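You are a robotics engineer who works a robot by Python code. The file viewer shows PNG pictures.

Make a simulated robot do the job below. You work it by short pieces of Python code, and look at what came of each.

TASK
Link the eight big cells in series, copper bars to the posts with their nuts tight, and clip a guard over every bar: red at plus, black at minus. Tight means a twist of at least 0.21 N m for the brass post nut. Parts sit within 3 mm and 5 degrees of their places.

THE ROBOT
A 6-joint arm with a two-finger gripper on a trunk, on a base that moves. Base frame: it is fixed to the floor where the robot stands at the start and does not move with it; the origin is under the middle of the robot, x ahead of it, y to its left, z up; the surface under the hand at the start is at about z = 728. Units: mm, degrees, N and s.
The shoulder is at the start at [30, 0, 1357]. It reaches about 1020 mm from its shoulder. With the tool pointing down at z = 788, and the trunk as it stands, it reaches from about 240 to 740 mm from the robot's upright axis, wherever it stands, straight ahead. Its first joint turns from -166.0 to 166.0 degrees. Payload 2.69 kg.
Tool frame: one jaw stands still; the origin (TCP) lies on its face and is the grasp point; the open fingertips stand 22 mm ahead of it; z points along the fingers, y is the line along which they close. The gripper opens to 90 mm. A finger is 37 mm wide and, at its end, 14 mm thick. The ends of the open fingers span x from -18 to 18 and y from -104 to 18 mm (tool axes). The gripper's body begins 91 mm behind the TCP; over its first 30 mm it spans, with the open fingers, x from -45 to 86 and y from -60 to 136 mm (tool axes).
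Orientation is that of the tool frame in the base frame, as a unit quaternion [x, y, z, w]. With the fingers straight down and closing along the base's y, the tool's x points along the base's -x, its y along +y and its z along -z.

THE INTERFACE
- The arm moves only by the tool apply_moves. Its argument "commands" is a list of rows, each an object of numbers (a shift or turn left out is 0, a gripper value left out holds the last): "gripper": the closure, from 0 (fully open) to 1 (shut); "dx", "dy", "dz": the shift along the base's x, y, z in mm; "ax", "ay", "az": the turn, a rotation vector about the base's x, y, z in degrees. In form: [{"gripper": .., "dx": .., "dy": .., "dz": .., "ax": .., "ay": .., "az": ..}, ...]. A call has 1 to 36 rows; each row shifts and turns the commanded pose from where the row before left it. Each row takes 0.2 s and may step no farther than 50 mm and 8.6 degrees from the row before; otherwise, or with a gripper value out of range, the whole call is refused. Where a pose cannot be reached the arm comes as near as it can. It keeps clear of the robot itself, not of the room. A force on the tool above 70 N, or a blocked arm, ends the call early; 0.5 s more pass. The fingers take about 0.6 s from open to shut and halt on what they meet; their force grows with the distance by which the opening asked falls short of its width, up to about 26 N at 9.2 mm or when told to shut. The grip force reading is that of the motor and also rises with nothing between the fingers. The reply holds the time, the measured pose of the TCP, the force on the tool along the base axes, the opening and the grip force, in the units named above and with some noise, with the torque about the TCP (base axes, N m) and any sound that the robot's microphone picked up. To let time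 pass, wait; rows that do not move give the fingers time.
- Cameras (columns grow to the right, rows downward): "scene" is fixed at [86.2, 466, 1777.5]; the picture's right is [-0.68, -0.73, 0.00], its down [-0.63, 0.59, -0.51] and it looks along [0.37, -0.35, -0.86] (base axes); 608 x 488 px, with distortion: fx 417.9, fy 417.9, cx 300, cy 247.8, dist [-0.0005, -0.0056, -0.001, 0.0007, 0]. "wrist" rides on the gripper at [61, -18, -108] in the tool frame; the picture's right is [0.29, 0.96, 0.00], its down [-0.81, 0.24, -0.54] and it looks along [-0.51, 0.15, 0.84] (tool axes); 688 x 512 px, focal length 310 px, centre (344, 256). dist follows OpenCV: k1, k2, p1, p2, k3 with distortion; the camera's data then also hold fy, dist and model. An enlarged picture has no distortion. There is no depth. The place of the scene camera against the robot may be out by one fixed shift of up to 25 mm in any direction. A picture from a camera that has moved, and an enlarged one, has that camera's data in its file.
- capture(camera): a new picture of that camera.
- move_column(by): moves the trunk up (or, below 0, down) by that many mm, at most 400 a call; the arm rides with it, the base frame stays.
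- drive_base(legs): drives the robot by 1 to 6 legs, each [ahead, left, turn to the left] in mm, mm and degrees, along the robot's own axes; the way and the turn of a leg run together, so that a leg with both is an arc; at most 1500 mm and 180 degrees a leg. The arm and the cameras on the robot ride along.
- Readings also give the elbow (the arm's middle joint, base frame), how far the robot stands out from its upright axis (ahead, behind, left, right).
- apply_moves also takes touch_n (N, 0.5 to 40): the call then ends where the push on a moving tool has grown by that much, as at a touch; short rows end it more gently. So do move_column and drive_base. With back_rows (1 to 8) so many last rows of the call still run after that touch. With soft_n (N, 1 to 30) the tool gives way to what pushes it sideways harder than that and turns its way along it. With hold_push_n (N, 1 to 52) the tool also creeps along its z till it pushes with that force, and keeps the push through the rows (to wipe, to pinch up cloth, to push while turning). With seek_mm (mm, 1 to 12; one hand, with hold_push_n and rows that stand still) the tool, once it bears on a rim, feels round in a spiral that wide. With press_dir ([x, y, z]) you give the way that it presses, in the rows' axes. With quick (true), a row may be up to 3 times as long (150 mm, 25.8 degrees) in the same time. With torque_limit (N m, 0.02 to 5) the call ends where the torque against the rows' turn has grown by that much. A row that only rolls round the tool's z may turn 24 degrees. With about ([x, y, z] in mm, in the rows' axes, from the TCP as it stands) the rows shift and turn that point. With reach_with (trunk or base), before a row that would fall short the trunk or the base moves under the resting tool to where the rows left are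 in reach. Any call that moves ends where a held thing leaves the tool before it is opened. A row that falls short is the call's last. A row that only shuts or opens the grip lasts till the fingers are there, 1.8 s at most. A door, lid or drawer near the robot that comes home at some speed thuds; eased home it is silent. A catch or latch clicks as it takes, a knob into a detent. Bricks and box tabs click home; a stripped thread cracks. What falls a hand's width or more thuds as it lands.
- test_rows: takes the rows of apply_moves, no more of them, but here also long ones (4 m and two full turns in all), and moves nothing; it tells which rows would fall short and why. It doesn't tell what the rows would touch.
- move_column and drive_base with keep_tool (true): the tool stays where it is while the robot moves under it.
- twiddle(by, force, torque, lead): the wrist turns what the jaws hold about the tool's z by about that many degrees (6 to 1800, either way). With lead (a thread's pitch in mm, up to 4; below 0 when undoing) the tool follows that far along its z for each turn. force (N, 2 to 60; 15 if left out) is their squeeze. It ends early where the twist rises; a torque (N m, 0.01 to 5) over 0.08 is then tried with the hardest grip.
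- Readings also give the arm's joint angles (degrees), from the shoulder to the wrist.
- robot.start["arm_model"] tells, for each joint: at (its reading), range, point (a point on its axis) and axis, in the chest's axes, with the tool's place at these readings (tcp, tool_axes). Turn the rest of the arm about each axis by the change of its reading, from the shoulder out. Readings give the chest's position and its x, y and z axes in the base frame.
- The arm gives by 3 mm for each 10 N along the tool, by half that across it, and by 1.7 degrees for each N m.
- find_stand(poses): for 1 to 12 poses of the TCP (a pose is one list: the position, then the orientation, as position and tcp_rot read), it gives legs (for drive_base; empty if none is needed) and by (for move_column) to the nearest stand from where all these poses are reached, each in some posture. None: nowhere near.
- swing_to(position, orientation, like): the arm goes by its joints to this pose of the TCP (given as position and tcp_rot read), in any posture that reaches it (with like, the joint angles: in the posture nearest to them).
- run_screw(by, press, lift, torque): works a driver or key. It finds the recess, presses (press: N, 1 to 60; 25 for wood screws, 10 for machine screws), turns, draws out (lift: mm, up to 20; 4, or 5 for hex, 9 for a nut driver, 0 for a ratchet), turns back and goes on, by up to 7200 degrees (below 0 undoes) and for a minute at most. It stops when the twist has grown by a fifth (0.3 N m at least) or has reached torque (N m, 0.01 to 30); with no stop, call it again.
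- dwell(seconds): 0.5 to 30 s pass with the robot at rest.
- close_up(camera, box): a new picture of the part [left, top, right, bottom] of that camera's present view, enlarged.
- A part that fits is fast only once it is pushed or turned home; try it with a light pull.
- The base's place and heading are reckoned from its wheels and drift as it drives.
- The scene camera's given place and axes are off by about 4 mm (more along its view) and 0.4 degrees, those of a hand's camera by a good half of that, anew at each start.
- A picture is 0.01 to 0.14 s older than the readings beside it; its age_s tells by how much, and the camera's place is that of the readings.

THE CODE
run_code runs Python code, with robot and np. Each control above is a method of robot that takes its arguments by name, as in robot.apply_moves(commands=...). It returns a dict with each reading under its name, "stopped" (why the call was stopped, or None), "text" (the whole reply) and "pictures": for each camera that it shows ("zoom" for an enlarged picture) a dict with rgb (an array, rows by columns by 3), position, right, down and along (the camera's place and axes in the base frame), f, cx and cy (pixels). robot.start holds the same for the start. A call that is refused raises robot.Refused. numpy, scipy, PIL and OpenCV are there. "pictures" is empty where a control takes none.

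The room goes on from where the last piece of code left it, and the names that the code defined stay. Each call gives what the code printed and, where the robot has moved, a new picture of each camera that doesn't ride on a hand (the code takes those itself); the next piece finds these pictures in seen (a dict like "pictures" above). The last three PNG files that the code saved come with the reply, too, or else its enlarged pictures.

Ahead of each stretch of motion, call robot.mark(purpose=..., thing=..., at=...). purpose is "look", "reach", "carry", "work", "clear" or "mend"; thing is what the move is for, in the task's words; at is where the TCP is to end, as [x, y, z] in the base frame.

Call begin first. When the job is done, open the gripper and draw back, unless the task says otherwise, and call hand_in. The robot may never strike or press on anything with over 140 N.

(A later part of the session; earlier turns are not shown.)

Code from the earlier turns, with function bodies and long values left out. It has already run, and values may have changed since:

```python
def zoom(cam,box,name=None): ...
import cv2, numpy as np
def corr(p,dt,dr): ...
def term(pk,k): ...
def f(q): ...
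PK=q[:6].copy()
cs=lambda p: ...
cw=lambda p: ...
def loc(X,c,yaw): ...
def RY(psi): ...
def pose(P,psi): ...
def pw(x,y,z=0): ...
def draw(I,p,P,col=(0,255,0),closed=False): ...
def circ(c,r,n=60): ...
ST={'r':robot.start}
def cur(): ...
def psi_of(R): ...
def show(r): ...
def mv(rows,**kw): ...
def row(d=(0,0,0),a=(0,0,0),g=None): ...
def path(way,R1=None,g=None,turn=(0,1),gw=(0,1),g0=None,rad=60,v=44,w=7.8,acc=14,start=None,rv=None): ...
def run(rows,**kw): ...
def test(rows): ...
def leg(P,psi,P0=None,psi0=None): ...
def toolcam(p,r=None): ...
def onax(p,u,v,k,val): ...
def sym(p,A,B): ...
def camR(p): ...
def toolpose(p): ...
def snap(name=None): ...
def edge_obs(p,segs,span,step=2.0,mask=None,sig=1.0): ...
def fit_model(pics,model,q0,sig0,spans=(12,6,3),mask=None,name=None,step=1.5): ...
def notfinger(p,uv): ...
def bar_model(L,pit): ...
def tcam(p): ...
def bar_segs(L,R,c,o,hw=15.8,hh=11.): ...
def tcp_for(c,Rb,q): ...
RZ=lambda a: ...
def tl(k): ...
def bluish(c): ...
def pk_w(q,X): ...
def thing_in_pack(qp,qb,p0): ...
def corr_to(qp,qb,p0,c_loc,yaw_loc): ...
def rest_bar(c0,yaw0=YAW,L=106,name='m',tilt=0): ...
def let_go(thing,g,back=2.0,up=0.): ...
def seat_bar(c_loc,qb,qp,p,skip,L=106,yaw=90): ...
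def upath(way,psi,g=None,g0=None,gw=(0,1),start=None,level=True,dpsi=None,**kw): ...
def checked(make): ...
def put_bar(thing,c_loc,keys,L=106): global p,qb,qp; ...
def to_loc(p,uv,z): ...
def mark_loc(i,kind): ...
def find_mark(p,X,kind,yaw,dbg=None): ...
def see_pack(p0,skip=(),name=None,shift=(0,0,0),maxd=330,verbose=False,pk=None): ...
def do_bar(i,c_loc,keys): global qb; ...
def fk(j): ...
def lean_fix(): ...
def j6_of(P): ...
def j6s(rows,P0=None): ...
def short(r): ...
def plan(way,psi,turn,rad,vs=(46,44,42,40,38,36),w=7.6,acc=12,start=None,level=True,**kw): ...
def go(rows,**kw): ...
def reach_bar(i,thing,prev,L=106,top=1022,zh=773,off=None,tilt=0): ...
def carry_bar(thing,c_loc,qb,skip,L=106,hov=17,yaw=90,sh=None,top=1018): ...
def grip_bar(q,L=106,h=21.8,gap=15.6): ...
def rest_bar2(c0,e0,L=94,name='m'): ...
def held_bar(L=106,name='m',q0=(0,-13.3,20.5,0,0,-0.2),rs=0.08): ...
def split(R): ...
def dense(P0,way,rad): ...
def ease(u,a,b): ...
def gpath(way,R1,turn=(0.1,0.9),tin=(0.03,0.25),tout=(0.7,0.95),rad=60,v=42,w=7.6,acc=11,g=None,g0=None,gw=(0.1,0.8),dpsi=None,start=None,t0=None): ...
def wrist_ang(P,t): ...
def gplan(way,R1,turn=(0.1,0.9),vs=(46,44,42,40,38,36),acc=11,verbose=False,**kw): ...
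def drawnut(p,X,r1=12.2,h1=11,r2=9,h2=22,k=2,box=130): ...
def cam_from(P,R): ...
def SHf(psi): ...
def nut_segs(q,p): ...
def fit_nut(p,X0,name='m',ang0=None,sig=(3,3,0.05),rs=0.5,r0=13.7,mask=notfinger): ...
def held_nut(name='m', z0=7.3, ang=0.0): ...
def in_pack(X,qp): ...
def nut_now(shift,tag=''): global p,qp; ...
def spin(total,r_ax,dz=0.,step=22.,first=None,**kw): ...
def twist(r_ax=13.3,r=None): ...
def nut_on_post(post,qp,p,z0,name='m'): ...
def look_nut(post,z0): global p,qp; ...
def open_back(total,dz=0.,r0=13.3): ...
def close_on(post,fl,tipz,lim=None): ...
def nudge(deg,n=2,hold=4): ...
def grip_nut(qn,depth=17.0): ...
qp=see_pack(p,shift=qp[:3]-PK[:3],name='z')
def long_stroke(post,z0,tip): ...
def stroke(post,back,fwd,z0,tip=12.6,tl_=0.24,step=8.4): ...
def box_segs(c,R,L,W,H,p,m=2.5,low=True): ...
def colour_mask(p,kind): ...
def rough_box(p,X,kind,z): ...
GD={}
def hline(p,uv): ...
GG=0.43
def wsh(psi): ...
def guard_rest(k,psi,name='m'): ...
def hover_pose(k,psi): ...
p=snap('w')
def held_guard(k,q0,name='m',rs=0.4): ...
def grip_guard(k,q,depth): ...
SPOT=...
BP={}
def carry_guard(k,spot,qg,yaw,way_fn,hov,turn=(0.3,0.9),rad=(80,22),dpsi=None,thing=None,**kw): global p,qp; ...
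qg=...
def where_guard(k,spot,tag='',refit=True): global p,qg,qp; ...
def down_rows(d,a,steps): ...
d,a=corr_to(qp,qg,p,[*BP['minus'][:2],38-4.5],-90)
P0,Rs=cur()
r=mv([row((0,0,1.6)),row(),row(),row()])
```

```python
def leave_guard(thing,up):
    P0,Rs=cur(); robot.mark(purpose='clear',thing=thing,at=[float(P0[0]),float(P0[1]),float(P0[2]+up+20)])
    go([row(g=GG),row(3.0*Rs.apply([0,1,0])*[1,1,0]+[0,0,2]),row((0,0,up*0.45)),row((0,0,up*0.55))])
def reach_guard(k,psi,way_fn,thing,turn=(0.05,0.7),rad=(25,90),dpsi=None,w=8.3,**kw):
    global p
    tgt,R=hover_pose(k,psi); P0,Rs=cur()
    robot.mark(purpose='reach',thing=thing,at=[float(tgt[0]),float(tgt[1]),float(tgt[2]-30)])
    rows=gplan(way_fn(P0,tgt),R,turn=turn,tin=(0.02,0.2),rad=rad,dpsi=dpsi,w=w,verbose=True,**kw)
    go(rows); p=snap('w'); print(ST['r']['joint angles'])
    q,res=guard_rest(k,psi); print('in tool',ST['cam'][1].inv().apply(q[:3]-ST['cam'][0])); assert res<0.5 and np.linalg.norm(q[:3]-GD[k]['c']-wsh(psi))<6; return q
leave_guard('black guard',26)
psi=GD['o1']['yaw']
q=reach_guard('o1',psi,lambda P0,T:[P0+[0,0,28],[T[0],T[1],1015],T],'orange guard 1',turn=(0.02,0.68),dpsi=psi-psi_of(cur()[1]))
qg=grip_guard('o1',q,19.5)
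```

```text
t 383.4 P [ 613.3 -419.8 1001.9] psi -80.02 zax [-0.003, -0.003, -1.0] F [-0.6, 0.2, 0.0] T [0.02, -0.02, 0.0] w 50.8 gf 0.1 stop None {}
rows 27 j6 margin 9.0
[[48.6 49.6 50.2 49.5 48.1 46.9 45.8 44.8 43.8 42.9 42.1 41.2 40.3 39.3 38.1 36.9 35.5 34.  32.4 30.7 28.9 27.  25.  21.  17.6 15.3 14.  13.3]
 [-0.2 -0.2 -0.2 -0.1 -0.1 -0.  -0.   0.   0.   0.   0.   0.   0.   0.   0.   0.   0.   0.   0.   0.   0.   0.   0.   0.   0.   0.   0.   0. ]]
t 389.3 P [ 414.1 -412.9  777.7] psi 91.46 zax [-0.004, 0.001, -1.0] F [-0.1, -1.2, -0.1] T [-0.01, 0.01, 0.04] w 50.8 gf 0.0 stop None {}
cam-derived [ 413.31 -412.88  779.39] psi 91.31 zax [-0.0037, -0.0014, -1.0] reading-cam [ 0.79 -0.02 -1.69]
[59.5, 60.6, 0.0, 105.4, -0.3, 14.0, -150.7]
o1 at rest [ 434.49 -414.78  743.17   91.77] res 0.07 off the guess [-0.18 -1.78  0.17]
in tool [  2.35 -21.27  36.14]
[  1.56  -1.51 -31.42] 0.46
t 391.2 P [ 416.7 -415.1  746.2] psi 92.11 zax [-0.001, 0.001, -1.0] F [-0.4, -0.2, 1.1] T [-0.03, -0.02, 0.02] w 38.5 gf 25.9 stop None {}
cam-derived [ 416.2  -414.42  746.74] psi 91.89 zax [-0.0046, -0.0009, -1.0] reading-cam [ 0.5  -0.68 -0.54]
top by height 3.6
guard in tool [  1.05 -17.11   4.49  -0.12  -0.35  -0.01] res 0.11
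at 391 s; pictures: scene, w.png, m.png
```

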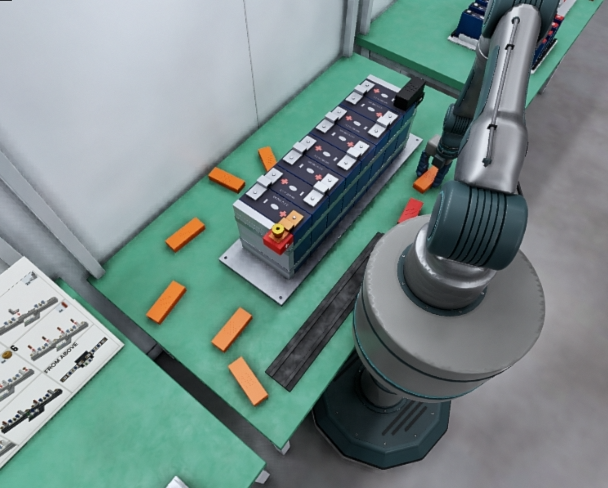

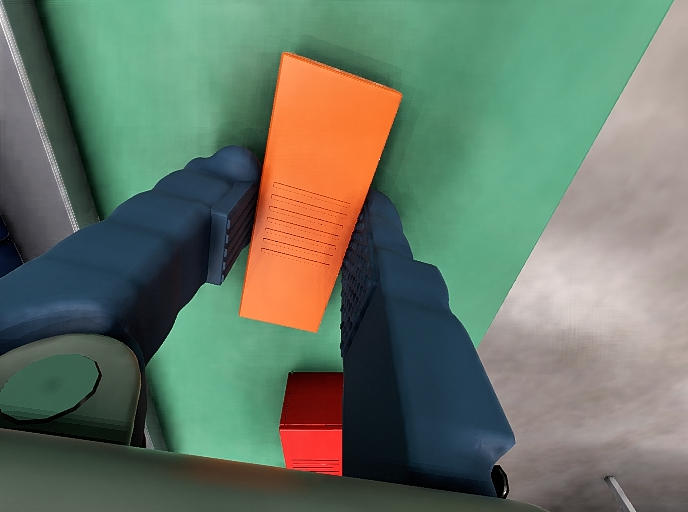

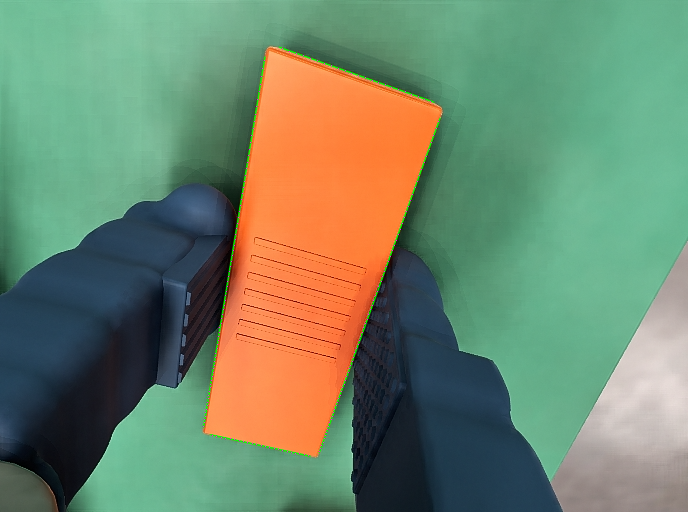

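```python
def seat_guard(k,spot,yaw,thing):
    global qg
    H=GD[k]['H']; c,e=thing_in_pack(qp,qg,p); assert np.hypot(*(c[:2]-BP[spot][:2]))<6 and c[2]-H>15
    P0,Rs=cur(); d,a=corr_to(qp,qg,p,[*BP[spot][:2],H-4.8],yaw+BP[spot][2]); print(d,a)
    if np.abs(a[:2]).max()<0.9: a[:2]=0
    steps=[2,2.5,3,3,3,3,2.5,2,2,1.5,1.5] if c[2]-H<28 else [3,4,5,5,4.5,4,3.5,3,2.5,2,2,1.5,1.5]
    r=mv(down_rows(d,a,steps),touch_n=7); c,e=where_guard(k,spot); return r,c
qg=carry_guard('o1','67',qg,90,lambda P0,P:[[P0[0],P0[1],1022],[P[0],P[1],1022],P],22,thing='orange guard 1',tin=(0.05,0.3),rad=(75,24))
r,c=seat_guard('o1','67',90,'orange guard 1')
```

```text
rows 13 j6 margin 9.0
t 394.2 P [ 551.3 -292.7  992.5] psi 99.98 zax [-0.001, -0.004, -1.0] F [-0.3, 0.1, 0.4] T [-0.01, 0.01, 0.0] w 38.5 gf 25.7 stop None {}
cam-derived [ 549.55 -292.93  993.31] psi 99.89 zax [-0.0032, -0.005, -1.0] reading-cam [ 1.75  0.23 -0.81]
[38.7, 33.9, 0.0, 112.5, -0.3, 33.4, -138.5]
guard in tool [  1.1  -17.11   4.55  -0.12  -0.42  -0.04] res 0.16
pack [ 600.87 -137.73  943.65    9.9     0.      0.04] chi 0.18 ['m4', 'v4', 'm7', 'v7']
pack [ 600.87 -137.76  943.68    9.89    0.01    0.02] chi 0.12 ['m4', 'v4', 'm7', 'v7']
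in pack [ -60.13 -145.15   45.06] [89.87 -0.15  0.17] off [ 0.88 -1.05]
[ -1.06   0.87 -26.62] [-0.12 -0.2   0.11]
t 396.8 P [ 549.7 -291.   966.6] psi 99.98 zax [-0.001, -0.004, -1.0] F [0.5, -1.9, 1.1] T [0.02, -0.01, -0.04] w 38.5 gf 25.3 stop None {}
cam-derived [ 547.58 -292.52  966.95] psi 99.88 zax [-0.0011, -0.0049, -1.0] reading-cam [ 2.12  1.52 -0.35]
guard in tool [  1.07 -17.12   4.5   -0.08  -0.39  -0.02] res 0.13
pack [ 599.96 -138.43  943.01    9.93    0.      0.11] chi 0.2 ['m4', 'v4', 'x5', 'm7', 'v7']
 in pack [ -61.06 -143.82   19.68] [89.87 -0.02  0.08] off [-0.05  0.29] bottom -3.6
at 397 s; pictures: scene, w.png, m.png
```

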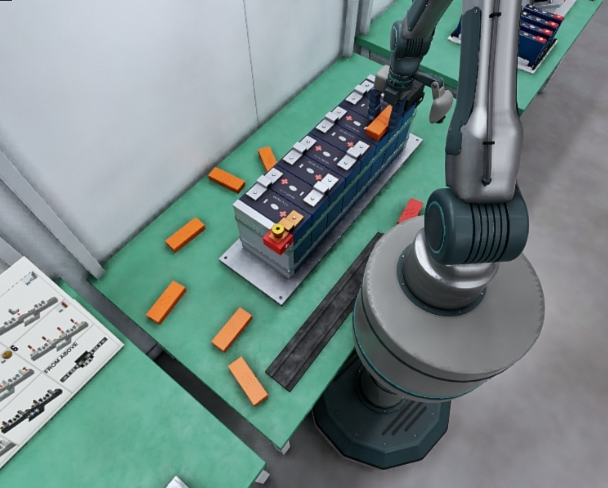

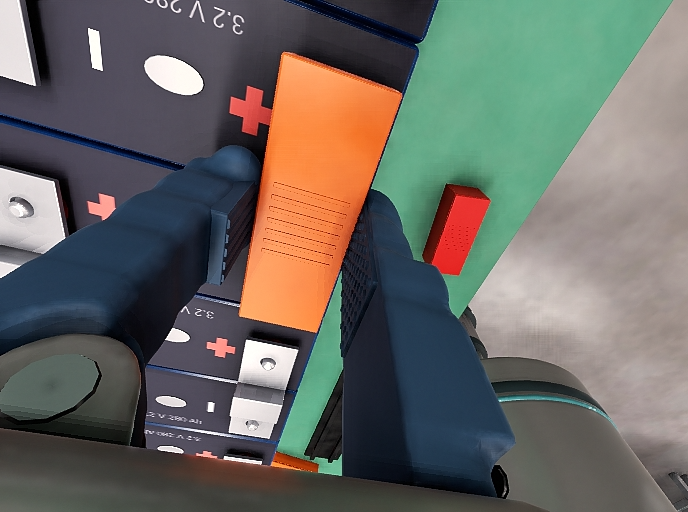

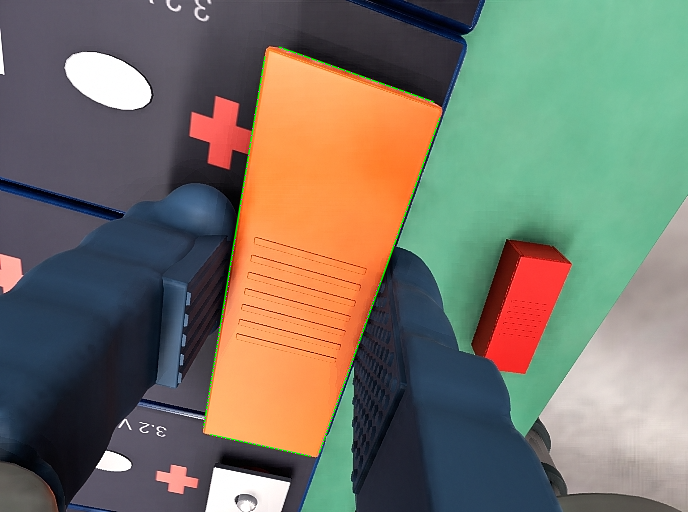

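```python
P0,Rs=cur(); robot.mark(purpose='work',thing='orange guard 1',at=[float(P0[0]),float(P0[1]),float(P0[2]-1)])
r=mv([row((0,0,-1.2)),row((0,0,-1.0)),row((0,0,-0.8)),row(),row()],touch_n=9); print(r['text']); c,e=where_guard('o1','67')
```

```text
t 397.9 P [ 549.6 -293.   965.4] psi 99.98 zax [-0.001, -0.002, -1.0] F [-1.3, -4.3, 6.6] T [0.11, 0.01, -0.04] w 38.5 gf 25.9 stop None {'heard': 'snap'}
t: 397.9
position: [549.6, -293.0, 965.4]
tcp_rot: [0.766, -0.643, 0.0, 0.001]
wrist_force: [-1.3, -4.3, 6.6]
mean force: [-1.44, -3.86, 5.54]
wrist_torque: [0.11, 0.01, -0.04]
grip_width: 38.5
gripper_force: 25.9
joint angles: [38.7, 36.8, 0.0, 112.7, -0.2, 30.2, -138.5]
elbow: [372.4, -150.1, 1507.9]
joints allow a turn about the tool's z of: [310.0, -30.0]
trunk travel left (down, up): [-276.0, 264.0]
robot x, y, heading: [128.6, 20.5, -0.2]
stands out: [484.0, 270.0, 270.0, 397.0]
chest position: [131.5, 19.2, 1206.0]
chest axes: [[1.0, -0.0009, -0.002], [0.0009, 1.0, 0.002], [0.002, -0.002, 1.0]]
heard: snap
cam-derived [ 549.4  -292.01  966.84] psi 99.87 zax [-0.0001, -0.0029, -1.0] reading-cam [ 0.2  -0.99 -1.44]
guard in tool [  1.06 -17.11   4.54  -0.08  -0.44  -0.  ] res 0.14
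pack [ 601.87 -136.92  943.91    9.95   -0.03    0.1 ] chi 0.23 ['m4', 'v4', 'x5', 'm7', 'v7']
 in pack [ -61.38 -144.75   18.67] [89.84 -0.18  0.06] off [-0.37 -0.65] bottom -4.6
at 398 s; pictures: scene, w.png, m.png
```

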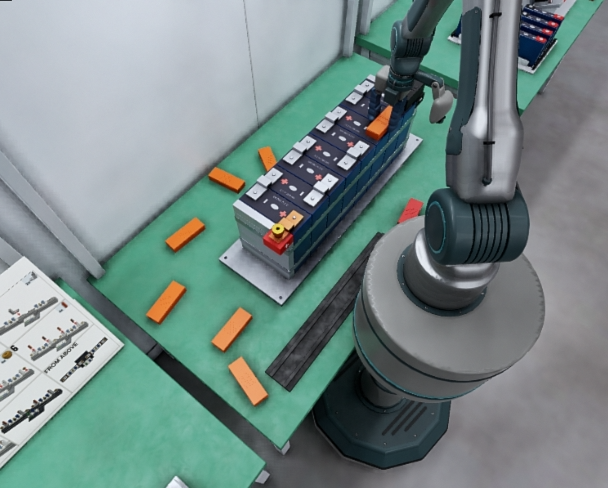

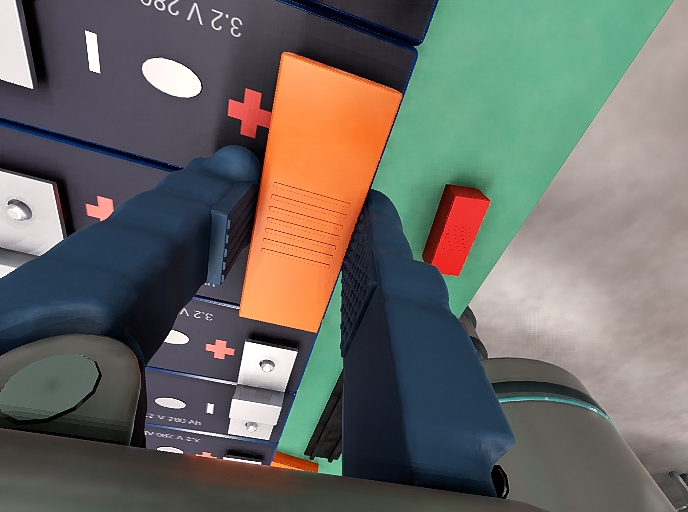

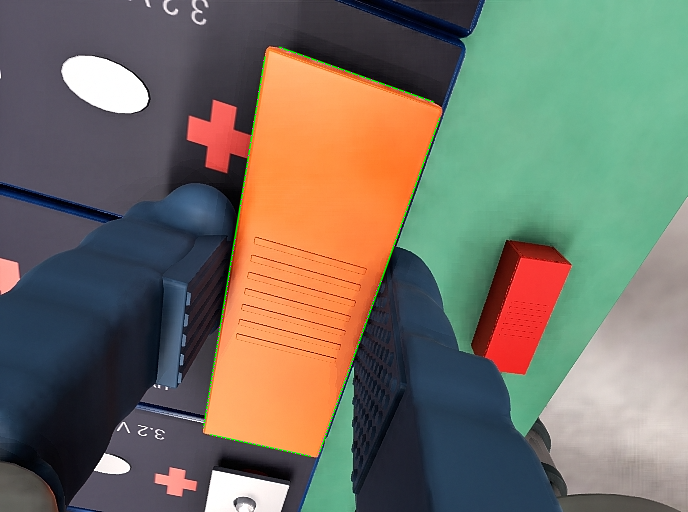

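```python
r=mv([row((0,0,2.0)),row((0,0,1.8)),row(),row(),row()]); print(r.get('mean force'),r.get('heard')); c,e=where_guard('o1','67')
```

```text
t 399.0 P [ 549.6 -293.   965.4] psi 99.98 zax [-0.003, -0.003, -1.0] F [-0.4, -5.1, -4.7] T [0.03, -0.01, -0.04] w 38.5 gf 26.0 stop None {}
[-1.34, -5.04, -3.72] None
cam-derived [ 549.35 -292.01  966.85] psi 99.86 zax [-0.0006, -0.003, -1.0] reading-cam [ 0.25 -0.99 -1.45]
guard in tool [  1.06 -17.12   4.53  -0.07  -0.46   0.02] res 0.13
pack [ 601.79 -136.94  943.94    9.94   -0.03    0.07] chi 0.16 ['m4', 'v4', 'x5', 'm7', 'v7']
 in pack [ -61.3  -144.76   18.57] [89.85 -0.22  0.12] off [-0.29 -0.65] bottom -4.7
at 399 s; pictures: scene, w.png, m.png
```

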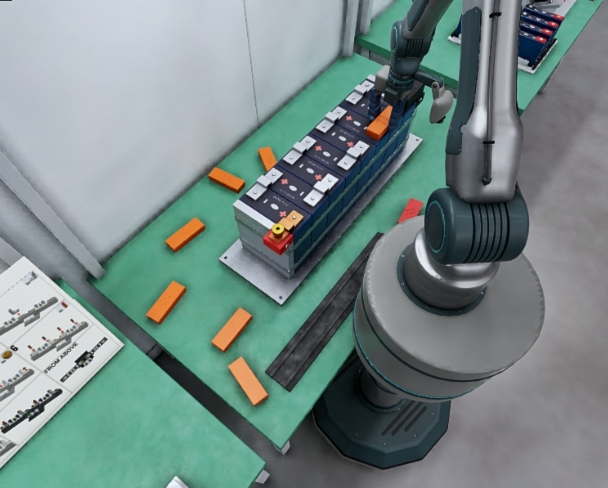

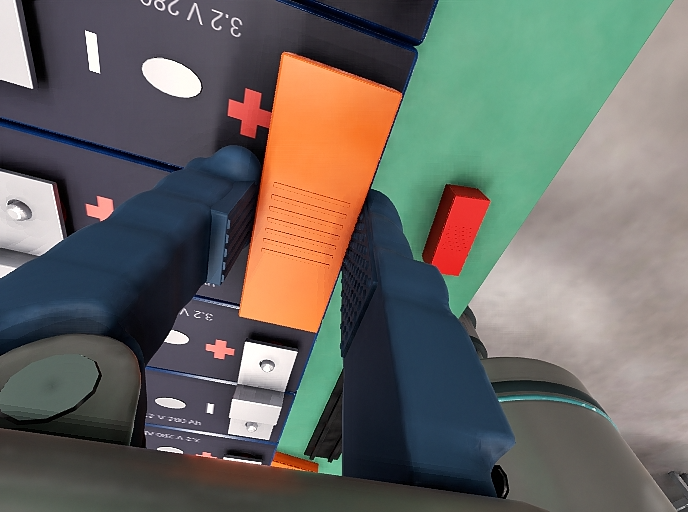

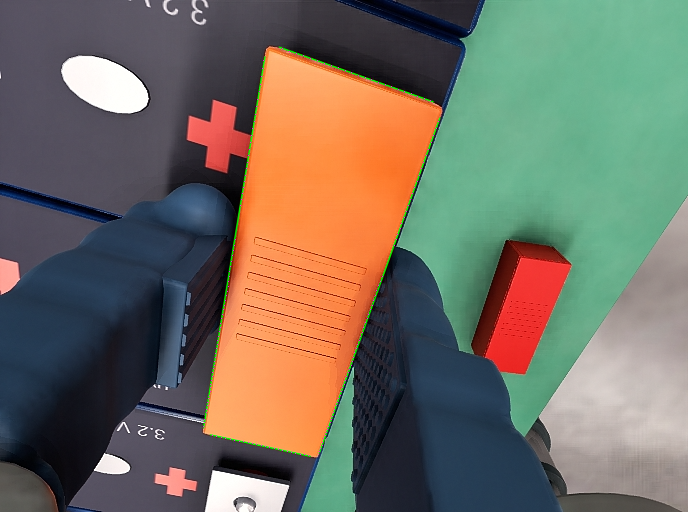

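```python
leave_guard('orange guard 1',18)
psi=GD['red']['yaw']
q=reach_guard('red',psi,lambda P0,T:[P0+[0,0,24],[T[0],T[1],1005],T],'red guard',turn=(0.05,0.5),rad=(20,85))
qg=grip_guard('red',q,29)
```

```text
t 401.3 P [ 546.8 -291.8  986.5] psi 99.98 zax [-0.003, -0.003, -1.0] F [-0.6, -0.3, -0.2] T [-0.03, 0.02, -0.02] w 50.9 gf 0.0 stop None {}
rows 12 j6 margin 2.4
[[32.  33.4 33.  29.9 26.7 22.6 16.   8.6  2.4 -2.5 -5.6 -7.5 -8.3]
 [-0.2 -0.2 -0.1 -0.   0.   0.   0.   0.   0.   0.   0.   0.   0. ]]
t 404.1 P [ 361.3 -259.5  793. ] psi 108.23 zax [-0.003, -0.0, -1.0] F [-0.4, 0.3, -0.2] T [-0.03, 0.01, 0.0] w 50.9 gf 0.1 stop None {}
cam-derived [ 358.57 -258.85  793.65] psi 108.15 zax [-0.0039, -0.0037, -1.0] reading-cam [ 2.73 -0.65 -0.65]
[54.2, 54.8, 0.0, 133.0, 0.8, -7.9, -163.3]
red at rest [ 378.59 -251.16  758.55  108.1 ] res 0.30 off the guess [-2.95  0.63  0.85]
in tool [ -1.16 -21.59  34.99]
[  1.07   2.55 -39.8 ] -0.05
t 406.2 P [ 362.6 -256.2  754. ] psi 108.39 zax [0.0, 0.0, -1.0] F [0.0, 0.6, 1.2] T [0.0, -0.01, -0.01] w 38.8 gf 25.9 stop None {}
cam-derived [ 362.41 -255.64  753.5 ] psi 108.22 zax [-0.002, 0.0004, -1.0] reading-cam [ 0.19 -0.56  0.5 ]
top by height -5.1
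guard in tool [  0.97 -17.1   -4.85  -0.08   0.1   -0.25] res 0.20
at 406 s; pictures: scene, w.png, m.png
```

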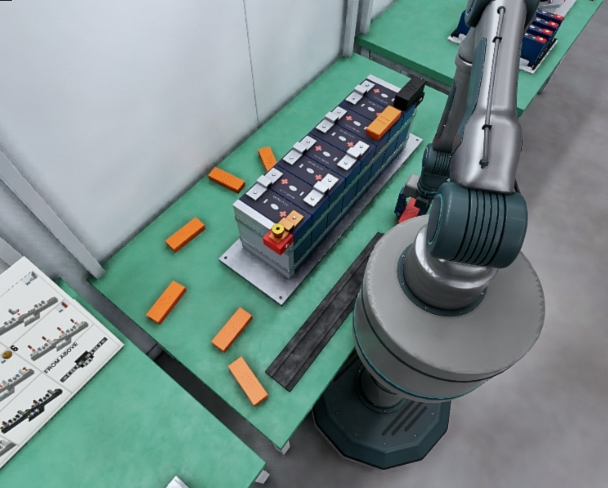

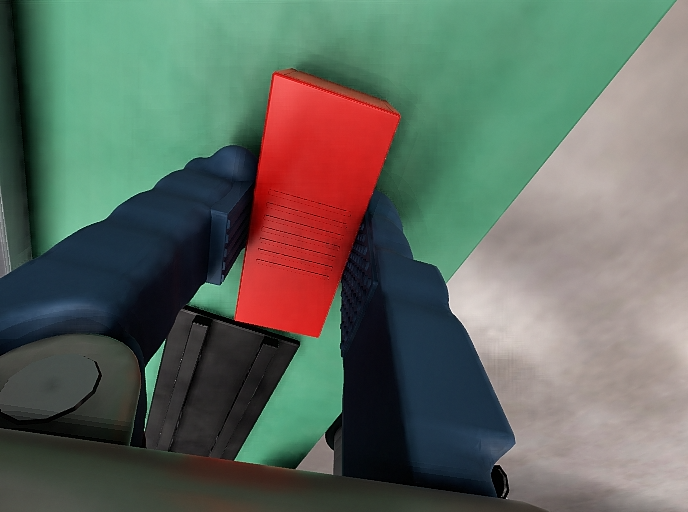

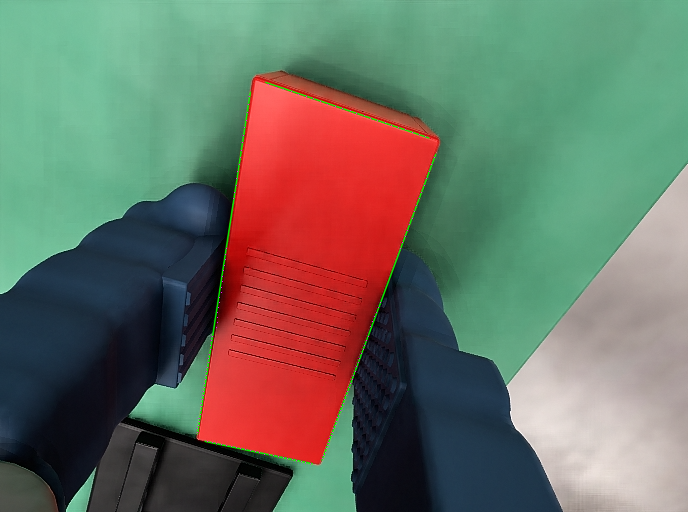

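```python
def seat_guard(k,spot,yaw,thing):
    global qg
    H=GD[k]['H']; c,e=thing_in_pack(qp,qg,p); assert np.hypot(*(c[:2]-BP[spot][:2]))<6 and c[2]-H>15
    d,a=corr_to(qp,qg,p,[*BP[spot][:2],H-6.8],yaw+BP[spot][2]); print(d,a)
    if np.abs(a[:2]).max()<0.9: a[:2]=0
    steps=[2,2.5,3,3,3,3,2.5,2,2,1.8,1.5,1.2] if c[2]-H<28 else [3,4,5,5,4.5,4,3.5,3,2.5,2,2,1.8,1.5,1.2]
    r=mv(down_rows(d,a,steps),touch_n=10); heard=r.get('heard'); c,e=where_guard(k,spot)
    P0,Rs=cur(); robot.mark(purpose='work',thing=thing,at=[float(x) for x in P0])
    if not heard:
        if c[2]-H>-2.5: print('NOT DOWN'); return False
        r=mv([row((0,0,-1.2)),row((0,0,-1.0)),row(),row()],touch_n=9); heard=r.get('heard'); c,e=where_guard(k,spot)
        if not heard: print('NO SNAP'); return False
    F=r['wrist_force'][2]; up=max(F,0)/2.6+1.7
    r=mv([row((0,0,up/2)),row((0,0,up/2)),row(),row(),row()]); Fp=r['mean force'][2]; c2,e=where_guard(k,spot)
    print('heard',heard,'| pull %.1f N, rose %.2f mm'%(-Fp,c2[2]-c[2]),r.get('heard'))
    if Fp>-1.8:
        r=mv([row((0,0,1.0)),row(),row(),row()]); Fp=r['mean force'][2]; c2,e=where_guard(k,spot); print('pull %.1f N, rose %.2f mm'%(-Fp,c2[2]-c[2]))
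    return Fp<-1.8 and c2[2]-c[2]<0.8
qg=carry_guard('red','plus',qg,90,lambda P0,P:[[P0[0]+20,P0[1],1000],pw(-75,60,1036-PK[2]),[P[0],P[1],1036],P],37,thing='red guard',tin=(0.05,0.2),turn=(0.3,0.7),rad=(70,80,24),verbose=True)
print(seat_guard('red','plus',90,'red guard'))
zoom('scene',[245,190,320,250],'z')
```

```text
rows 20 j6 margin 2.5
[[-11.1 -10.4  -8.9  -6.4  -2.5   3.2   9.7  16.3  20.9  22.8  24.3  25.9  26.9  26.9  26.3  25.9  25.7  25.7  25.   22.9  21.7]
 [  0.    0.    0.    0.    0.    0.    0.    0.    0.    0.    0.    0.    0.    0.    0.    0.    0.    0.    0.    0.    0. ]]
t 411.4 P [ 478.   128.7 1011.1] psi 99.98 zax [-0.0, 0.003, -1.0] F [-0.3, -0.4, -0.3] T [0.03, -0.01, -0.04] w 38.8 gf 25.8 stop None {}
cam-derived [ 476.78  129.27 1012.06] psi 99.81 zax [0.002, 0.0003, -1.0] reading-cam [ 1.22 -0.57 -0.96]
[-18.5, 17.1, 0.0, 140.9, 0.1, 21.8, -81.4]
guard in tool [  0.89 -17.12  -4.75  -0.05   0.19  -0.23] res 0.24
pack [ 601.51 -136.94  942.91    9.97   -0.01    0.02] chi 0.16 ['m1', 'v1']
pack [ 601.69 -136.96  943.28   10.04   -0.01    0.02] chi 0.17 ['m1', 'v1']
in pack [-59.46 282.99  73.49] [89.72  0.21 -0.33] off [1.89 0.3 ]
[ -1.82  -0.67 -42.19] [0.15 0.36 0.24]
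t 415.0 P [477.3 127.  972.2] psi 99.98 zax [-0.0, 0.003, -1.0] F [-0.7, 1.0, 1.4] T [0.04, 0.09, -0.03] w 38.8 gf 25.6 stop stopped in row 14: the force on the tool changed by as much as was asked; the commanded pose now lies on the row's line, as far along as the tool got {'heard': 'snap'}
cam-derived [476.23 128.41 972.45] psi 99.70 zax [-0.0014, 0.0001, -1.0] reading-cam [ 1.07 -1.41 -0.25]
guard in tool [  0.89 -17.13  -4.78  -0.01   0.18  -0.26] res 0.24
pack [ 601.87 -137.06  942.65    9.83    0.01   -0.03] chi 0.09 ['m1', 'v1']
 in pack [-61.33 282.08  34.67] [89.86  0.13 -0.19] off [ 0.02 -0.61] bottom -3.3
t 416.1 P [477.3 127.  972.3] psi 99.98 zax [-0.0, 0.003, -1.0] F [-1.0, 0.7, -6.2] T [0.03, 0.05, -0.01] w 38.8 gf 25.5 stop None {}
cam-derived [476.2  128.4  972.45] psi 99.69 zax [-0.0017, -0.0, -1.0] reading-cam [ 1.1  -1.4  -0.15]
guard in tool [  0.9  -17.12  -4.78  -0.     0.16  -0.28] res 0.26
pack [ 602.14 -137.    942.38    9.89    0.     -0.01] chi 0.07 ['m1', 'v1']
 in pack [-61.37 282.11  34.87] [89.8   0.14 -0.19] off [-0.02 -0.58] bottom -3.1
heard snap | pull 6.2 N, rose 0.19 mm None
True
at 416 s; pictures: scene, w.png, m.png, z.png
```

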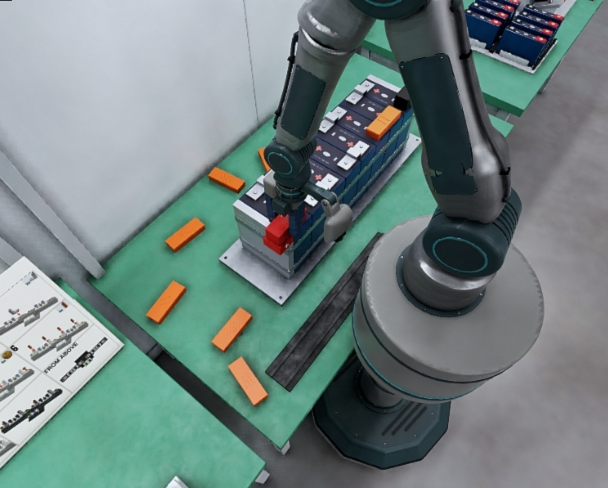

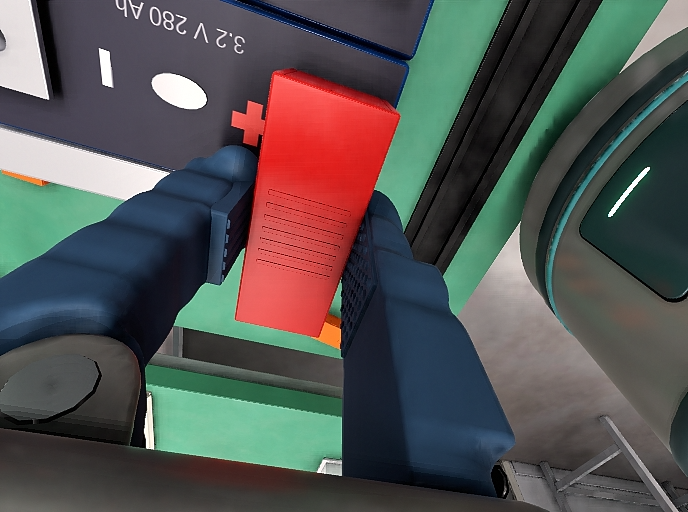

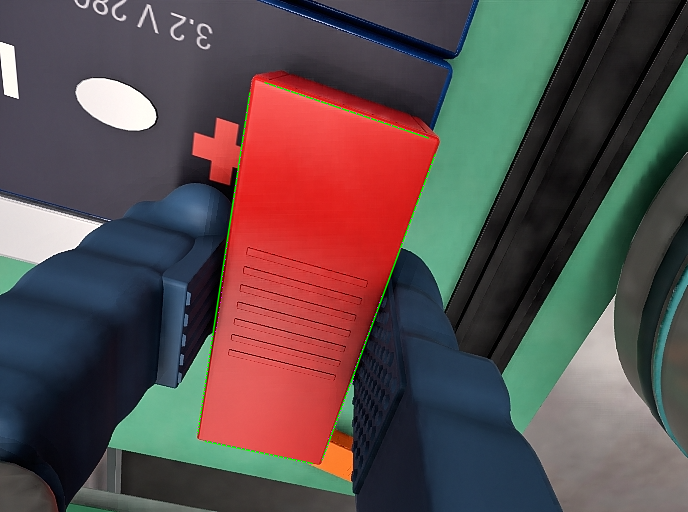

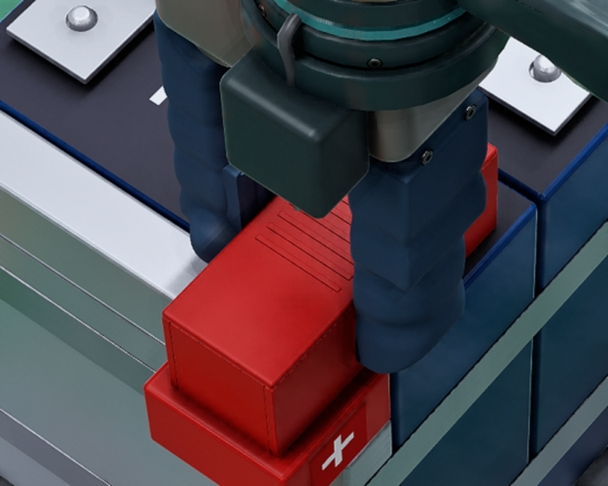

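```python
show(ST['r']); p=snap()
leave_guard('red guard',28)
psi=GD['o6']['yaw']
q=reach_guard('o6',psi,lambda P0,T:[P0+[0,0,26],[T[0],T[1],1015],T],'orange guard 2',turn=(0.05,0.5),rad=(20,80))
qg=grip_guard('o6',q,19.5); print(ST['r']['joint angles'])
```

```text
t 416.1 P [477.3 127.  972.3] psi 99.98 zax [-0.0, 0.003, -1.0] F [-1.0, 0.7, -6.2] T [0.03, 0.05, -0.01] w 38.8 gf 25.5 stop None {}
cam-derived [476.2  128.4  972.45] psi 99.69 zax [-0.0017, -0.0, -1.0] reading-cam [ 1.1  -1.4  -0.15]
t 418.1 P [ 473.   127.2 1006. ] psi 99.82 zax [-0.002, 0.001, -1.0] F [-0.1, 0.1, -0.4] T [0.01, 0.02, -0.02] w 50.7 gf 0.1 stop None {}
rows 13 j6 margin 9.0
[[20.4 22.8 25.1 25.3 26.  27.1 26.7 23.  17.4 12.2  8.3  5.7  4.2  3.5]
 [ 0.1  0.1  0.1  0.   0.   0.   0.   0.   0.   0.   0.   0.   0.   0. ]]
t 421.1 P [438.8 350.2 774.7] psi 102.50 zax [0.003, 0.0, -1.0] F [0.6, 0.0, 0.2] T [-0.01, 0.02, -0.04] w 50.7 gf 0.1 stop None {}
cam-derived [438.57 350.31 776.2 ] psi 102.33 zax [0.0026, -0.0023, -1.0] reading-cam [ 0.23 -0.11 -1.5 ]
[-49.6, 58.3, 0.0, 118.3, -3.2, 3.2, -49.8]
o6 at rest [459.52 354.22 742.63 102.33] res 0.08 off the guess [-0.43  0.34 -0.37]
in tool [  0.56 -21.23  33.61]
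[  1.58   0.7  -28.77] 0.0
t 423.2 P [443.9 350.5 746.5] psi 102.50 zax [-0.001, -0.004, -1.0] F [-0.4, -0.1, -0.3] T [-0.01, 0.0, -0.01] w 38.6 gf 26.0 stop None {}
cam-derived [441.18 350.81 746.13] psi 102.37 zax [-0.0016, -0.0058, -1.0] reading-cam [ 2.72 -0.31  0.37]
top by height 3.5
guard in tool [  0.79 -17.09   4.46   0.05  -0.44  -0.  ] res 0.10
[-49.2, 62.6, 0.0, 115.2, -3.2, 2.3, -50.1]
at 423 s; pictures: scene, w.png, m.png
```

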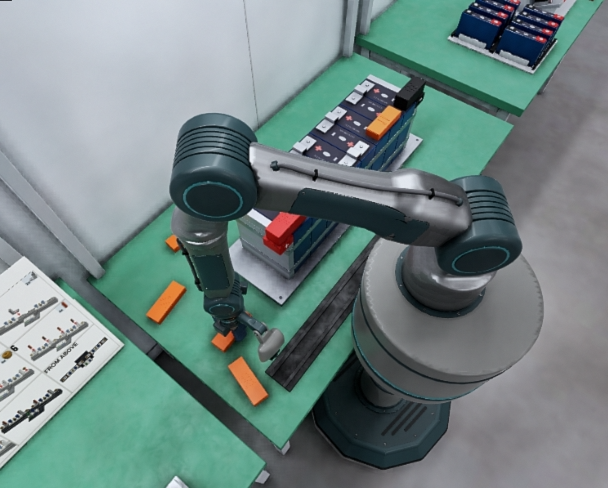

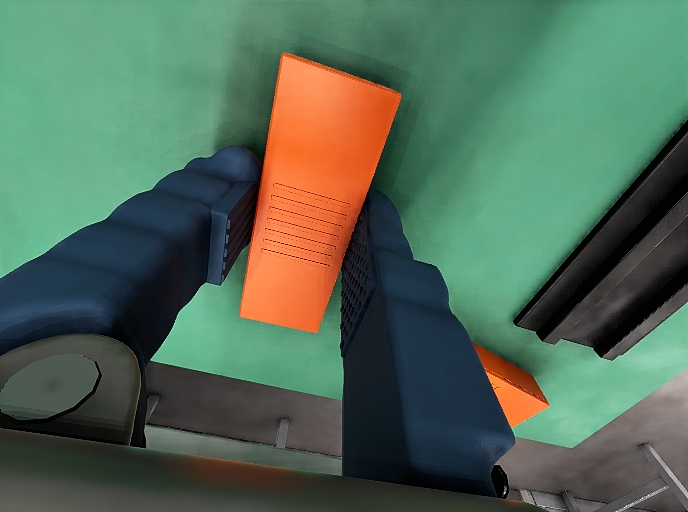

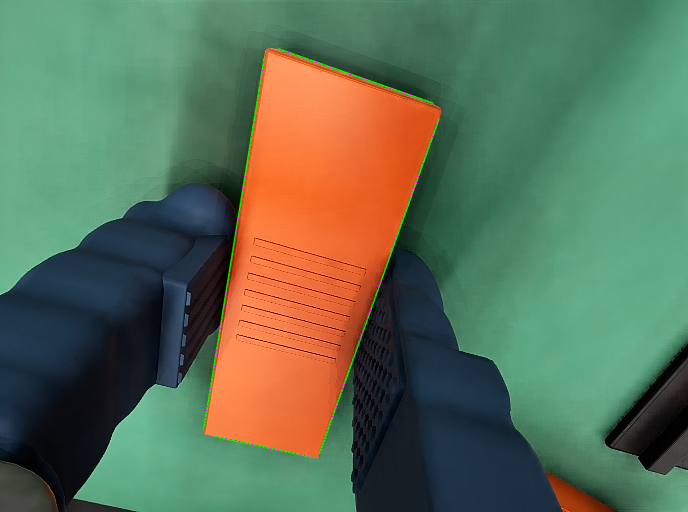

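```python
qg=carry_guard('o6','23',qg,90,lambda P0,P:[[P0[0],P0[1],1034],[P[0],P[1],1034],P],22,thing='orange guard 2',tin=(0.15,0.4),turn=(0.3,0.8),rad=(80,28),verbose=True)
print(seat_guard('o6','23',90,'orange guard 2'))
```

```text
rows 18 j6 margin 9.0
[[ 2.   2.7  4.4  7.4 11.5 16.2 21.5 26.6 29.4 28.9 27.4 26.4 25.6 25.3 25.3 25.6 23.5 20.2 18.6]
 [-0.1 -0.1 -0.1 -0.1 -0.1 -0.1 -0.  -0.   0.   0.   0.   0.   0.   0.   0.   0.   0.   0.   0. ]]
t 427.2 P [500.1  -9.2 993. ] psi 99.49 zax [0.004, 0.002, -1.0] F [0.2, -0.1, -0.4] T [0.01, 0.02, 0.01] w 38.6 gf 26.0 stop None {}
cam-derived [499.72  -9.81 992.76] psi 99.32 zax [0.0015, -0.0018, -1.0] reading-cam [0.38 0.61 0.24]
[5.4, 20.6, 0.0, 140.4, 0.1, 18.8, -105.1]
guard in tool [  0.83 -17.1    4.52   0.05  -0.56   0.02] res 0.12
pack [ 602.39 -137.87  942.12    9.78    0.01   -0.01] chi 0.06 ['m3', 'v3']
pack [ 602.21 -137.98  942.45    9.76    0.01    0.01] chi 0.09 ['x1', 'm3', 'v3']
in pack [-62.19 142.71  45.78] [89.61 -0.44 -0.06] off [-0.68 -2.02]
[  0.35   1.97 -29.27] [-0.44 -0.01  0.59]
t 429.8 P [500.6  -8.9 966.2] psi 99.98 zax [0.0, -0.003, -1.0] F [-0.2, -5.3, 6.0] T [-0.11, 0.0, 0.04] w 38.6 gf 25.9 stop None {'heard': 'snap'}
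cam-derived [500.87  -6.39 966.4 ] psi 99.82 zax [0.001, -0.0049, -1.0] reading-cam [-0.27 -2.51 -0.2 ]
guard in tool [  0.78 -17.1    4.5    0.06  -0.47   0.02] res 0.12
pack [ 602.67 -135.58  942.54    9.82   -0.      0.  ] chi 0.13 ['m3', 'v3']
 in pack [-61.18 143.86  19.35] [90.06 -0.18  0.01] off [ 0.33 -0.88] bottom -3.9
t 430.9 P [501.3  -8.9 965.8] psi 99.98 zax [-0.001, -0.002, -1.0] F [-0.1, -6.2, -5.0] T [-0.18, 0.08, -0.02] w 38.6 gf 26.1 stop None {}
cam-derived [500.01  -9.96 965.88] psi 99.78 zax [-0.0017, -0.0048, -1.0] reading-cam [ 1.29  1.06 -0.08]
guard in tool [  0.79 -17.11   4.53   0.06  -0.49   0.03] res 0.15
pack [ 602.11 -138.27  942.15    9.84    0.     -0.01] chi 0.16 ['m3', 'v3']
 in pack [-61.56 143.05  19.18] [89.99 -0.25  0.17] off [-0.06 -1.68] bottom -4.1
heard snap | pull 5.3 N, rose -0.18 mm None
True
at 431 s; pictures: scene, w.png, m.png
```

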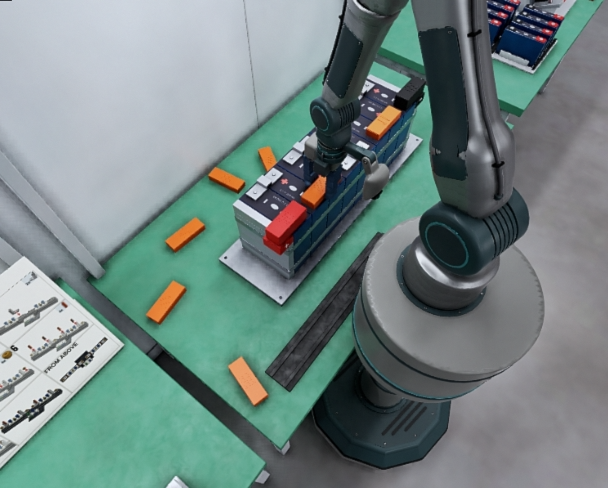

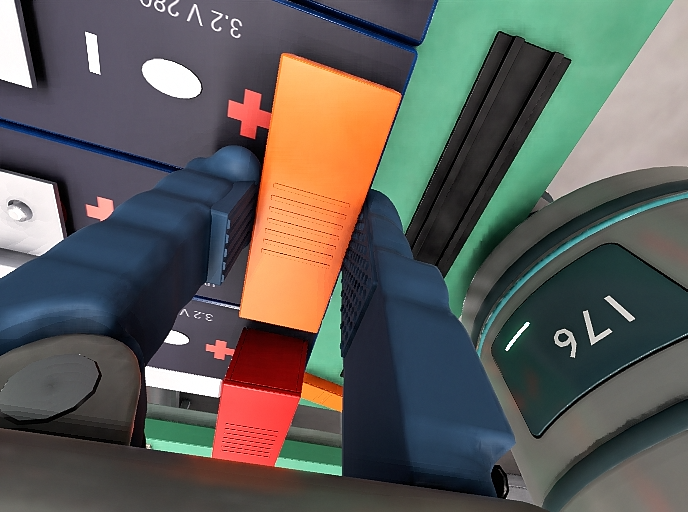

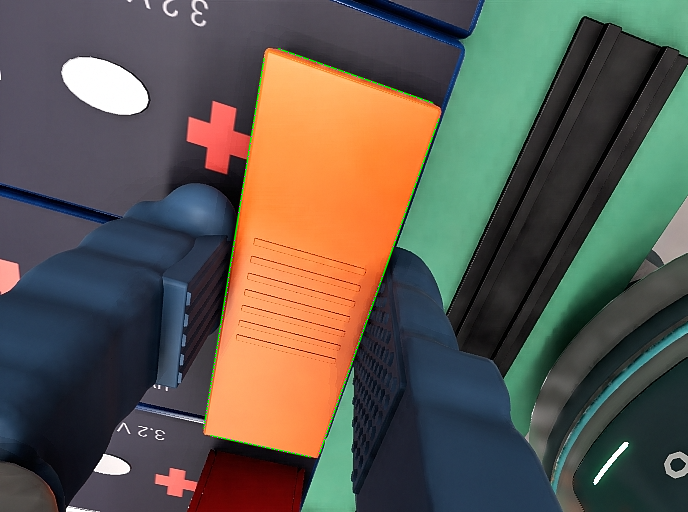

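```python
for k in('45','12','34','56','78'):
    x,y_,L=SPOT[k]; BP[k]=np.array([x+0.4*(BP[k][0]-x),y_+0.3*(BP[k][1]-y_)-0.4,0.])
leave_guard('orange guard 2',20)
psi=GD['o7']['yaw']-180
q=reach_guard('o7',psi,lambda P0,T:[P0+[0,0,42],pw(-85,400,1028-PK[2]),[T[0],T[1],960],T],'orange guard 3',turn=(0.1,0.75),rad=(25,70,70))
qg=grip_guard('o7',q,19.5); print(ST['r']['joint angles'])
```

```text
t 433.9 P [497.6  -7.6 989.2] psi 100.39 zax [0.003, 0.003, -1.0] F [0.8, -1.2, 0.2] T [-0.03, -0.03, -0.01] w 50.7 gf 0.1 stop None {}
rows 22 j6 margin 9.0
[[17.7 19.6 23.3 24.6 24.3 24.3 24.5 24.9 25.3 25.4 25.2 24.8 24.1 23.5 23.1 22.9 20.9 16.7 12.5  9.5  7.5  6.3  5.7]
 [ 0.2  0.2  0.2  0.1  0.   0.   0.   0.   0.   0.   0.   0.   0.   0.   0.   0.   0.   0.   0.   0.   0.   0.   0. ]]
t 439.4 P [335.8 431.5 777.8] psi -5.27 zax [-0.0, -0.002, -1.0] F [0.1, -0.5, -0.1] T [0.02, 0.02, 0.02] w 50.7 gf 0.0 stop None {}
cam-derived [336.08 431.65 777.54] psi -5.29 zax [-0.0011, 0.0004, -1.0] reading-cam [-0.28 -0.15  0.26]
[-66.6, 58.4, 0.0, 115.7, 0.1, 5.7, 71.8]
o7 at rest [332.78 410.26 742.28 174.89] res 0.08 off the guess [-0.41 -0.08 -0.72]
in tool [  1.28 -21.61  35.25]
[ -0.56  -1.95 -30.46] 0.18
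t 441.2 P [334.9 428.7 746.5] psi -5.39 zax [-0.002, -0.006, -1.0] F [0.3, -0.7, -0.5] T [-0.01, -0.03, -0.02] w 38.8 gf 26.1 stop None {}
cam-derived [334.71 428.51 747.79] psi -5.50 zax [-0.0058, -0.0043, -1.0] reading-cam [ 0.19  0.19 -1.29]
top by height 5.5
guard in tool [  0.62 -17.12   4.86   0.21  -0.53   0.03] res 0.12
[-66.6, 62.7, 0.0, 113.7, 0.9, 3.8, 71.0]
at 441 s; pictures: scene, w.png, m.png
```

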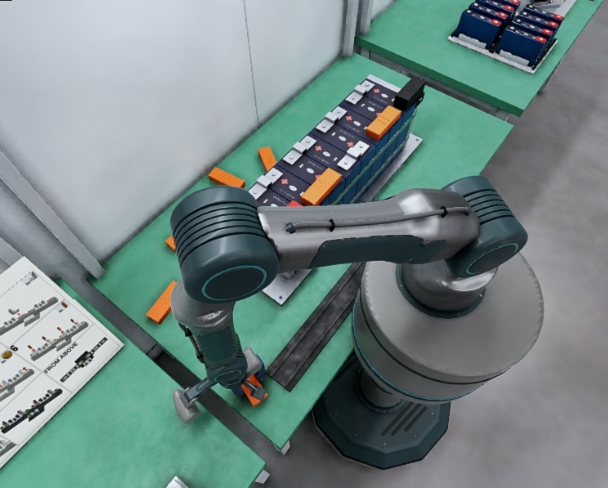

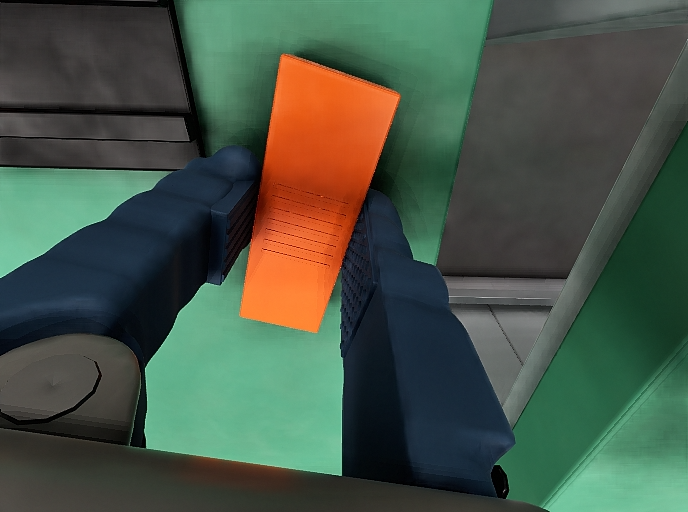

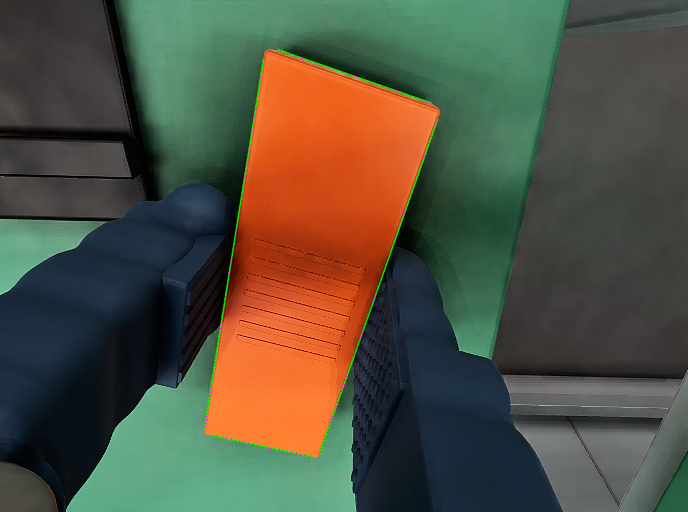

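```python
BP['45'][1]+=0.7
qg=carry_guard('o7','45',qg,-90,lambda P0,P:[[P0[0],P0[1],965],pw(-85,400,1036-PK[2]),[P[0],P[1],1034],P],22,thing='orange guard 3',tin=(0.12,0.3),turn=(0.28,0.85),rad=(80,70,28),verbose=True)
print(seat_guard('o7','45',-90,'orange guard 3'))
```

```text
rows 23 j6 margin 9.0
[[ 3.4  4.   5.5  7.9 11.9 16.4 20.6 23.  23.7 24.6 25.9 26.7 26.8 26.5 26.3 26.4 27.  27.9 29.3 30.8 32.1 30.7 28.5 27.4]
 [-0.  -0.  -0.  -0.  -0.  -0.  -0.  -0.   0.   0.   0.   0.   0.   0.   0.   0.   0.   0.   0.   0.   0.   0.   0.   0. ]]
t 447.1 P [ 564.7 -143.7  993.3] psi -80.02 zax [-0.001, -0.002, -1.0] F [0.6, -0.5, 0.4] T [-0.02, 0.0, 0.0] w 38.8 gf 25.7 stop None {}
cam-derived [ 564.59 -144.34  993.59] psi -80.14 zax [0.001, 0.0007, -1.0] reading-cam [ 0.11  0.64 -0.29]
[22.1, 28.1, 0.0, 124.1, -0.1, 27.5, 58.0]
guard in tool [  0.64 -17.11   4.9    0.2   -0.35   0.08] res 0.09
pack [ 606.79 -135.72  943.      9.92   -0.04   -0.07] chi 0.21 ['x4', 'm4', 'v4', 'm6', 'v7']
pack [ 606.78 -135.75  943.01    9.93   -0.04   -0.06] chi 0.22 ['x4', 'm4', 'v4', 'm6', 'v7']
in pack [-60.12  -0.57  45.7 ] [-89.88  -0.26   0.1 ] off [ 1.25 -1.1 ]
[ -1.38   0.78 -29.23] [ 0.24  0.14 -0.12]
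t 449.9 P [ 563.3 -142.1  966.3] psi -80.51 zax [-0.003, 0.003, -1.0] F [0.7, 1.3, 3.6] T [0.05, 0.07, -0.02] w 38.8 gf 25.7 stop None {'heard': 'snap'}
cam-derived [ 562.61 -144.04  966.14] psi -80.75 zax [-0.0024, 0.0016, -1.0] reading-cam [0.69 1.94 0.16]
guard in tool [  0.53 -17.07   4.87   0.23  -0.43   0.08] res 0.17
pack [ 606.42 -136.49  942.77    9.89    0.01   -0.04] chi 0.2 ['x4', 'm4', 'v4', 'm6']
 in pack [-61.54   0.79  18.53] [-90.41  -0.28  -0.03] off [-0.17  0.26] bottom -4.8
t 450.9 P [ 563.2 -142.1  966.3] psi -80.51 zax [-0.003, 0.003, -1.0] F [4.4, 2.1, -6.2] T [0.02, 0.06, -0.03] w 38.8 gf 26.0 stop None {}
cam-derived [ 562.58 -144.02  966.15] psi -80.75 zax [-0.0018, 0.0018, -1.0] reading-cam [0.62 1.92 0.15]
guard in tool [  0.52 -17.05   4.87   0.23  -0.43   0.08] res 0.15
pack [ 606.4  -136.44  942.8     9.91    0.02   -0.03] chi 0.17 ['x4', 'm4', 'v4', 'm6']
 in pack [-61.53   0.79  18.49] [-90.43  -0.28   0.02] off [-0.16  0.26] bottom -4.8
heard snap | pull 4.8 N, rose -0.05 mm None
True
at 451 s; pictures: scene, w.png, m.png
```

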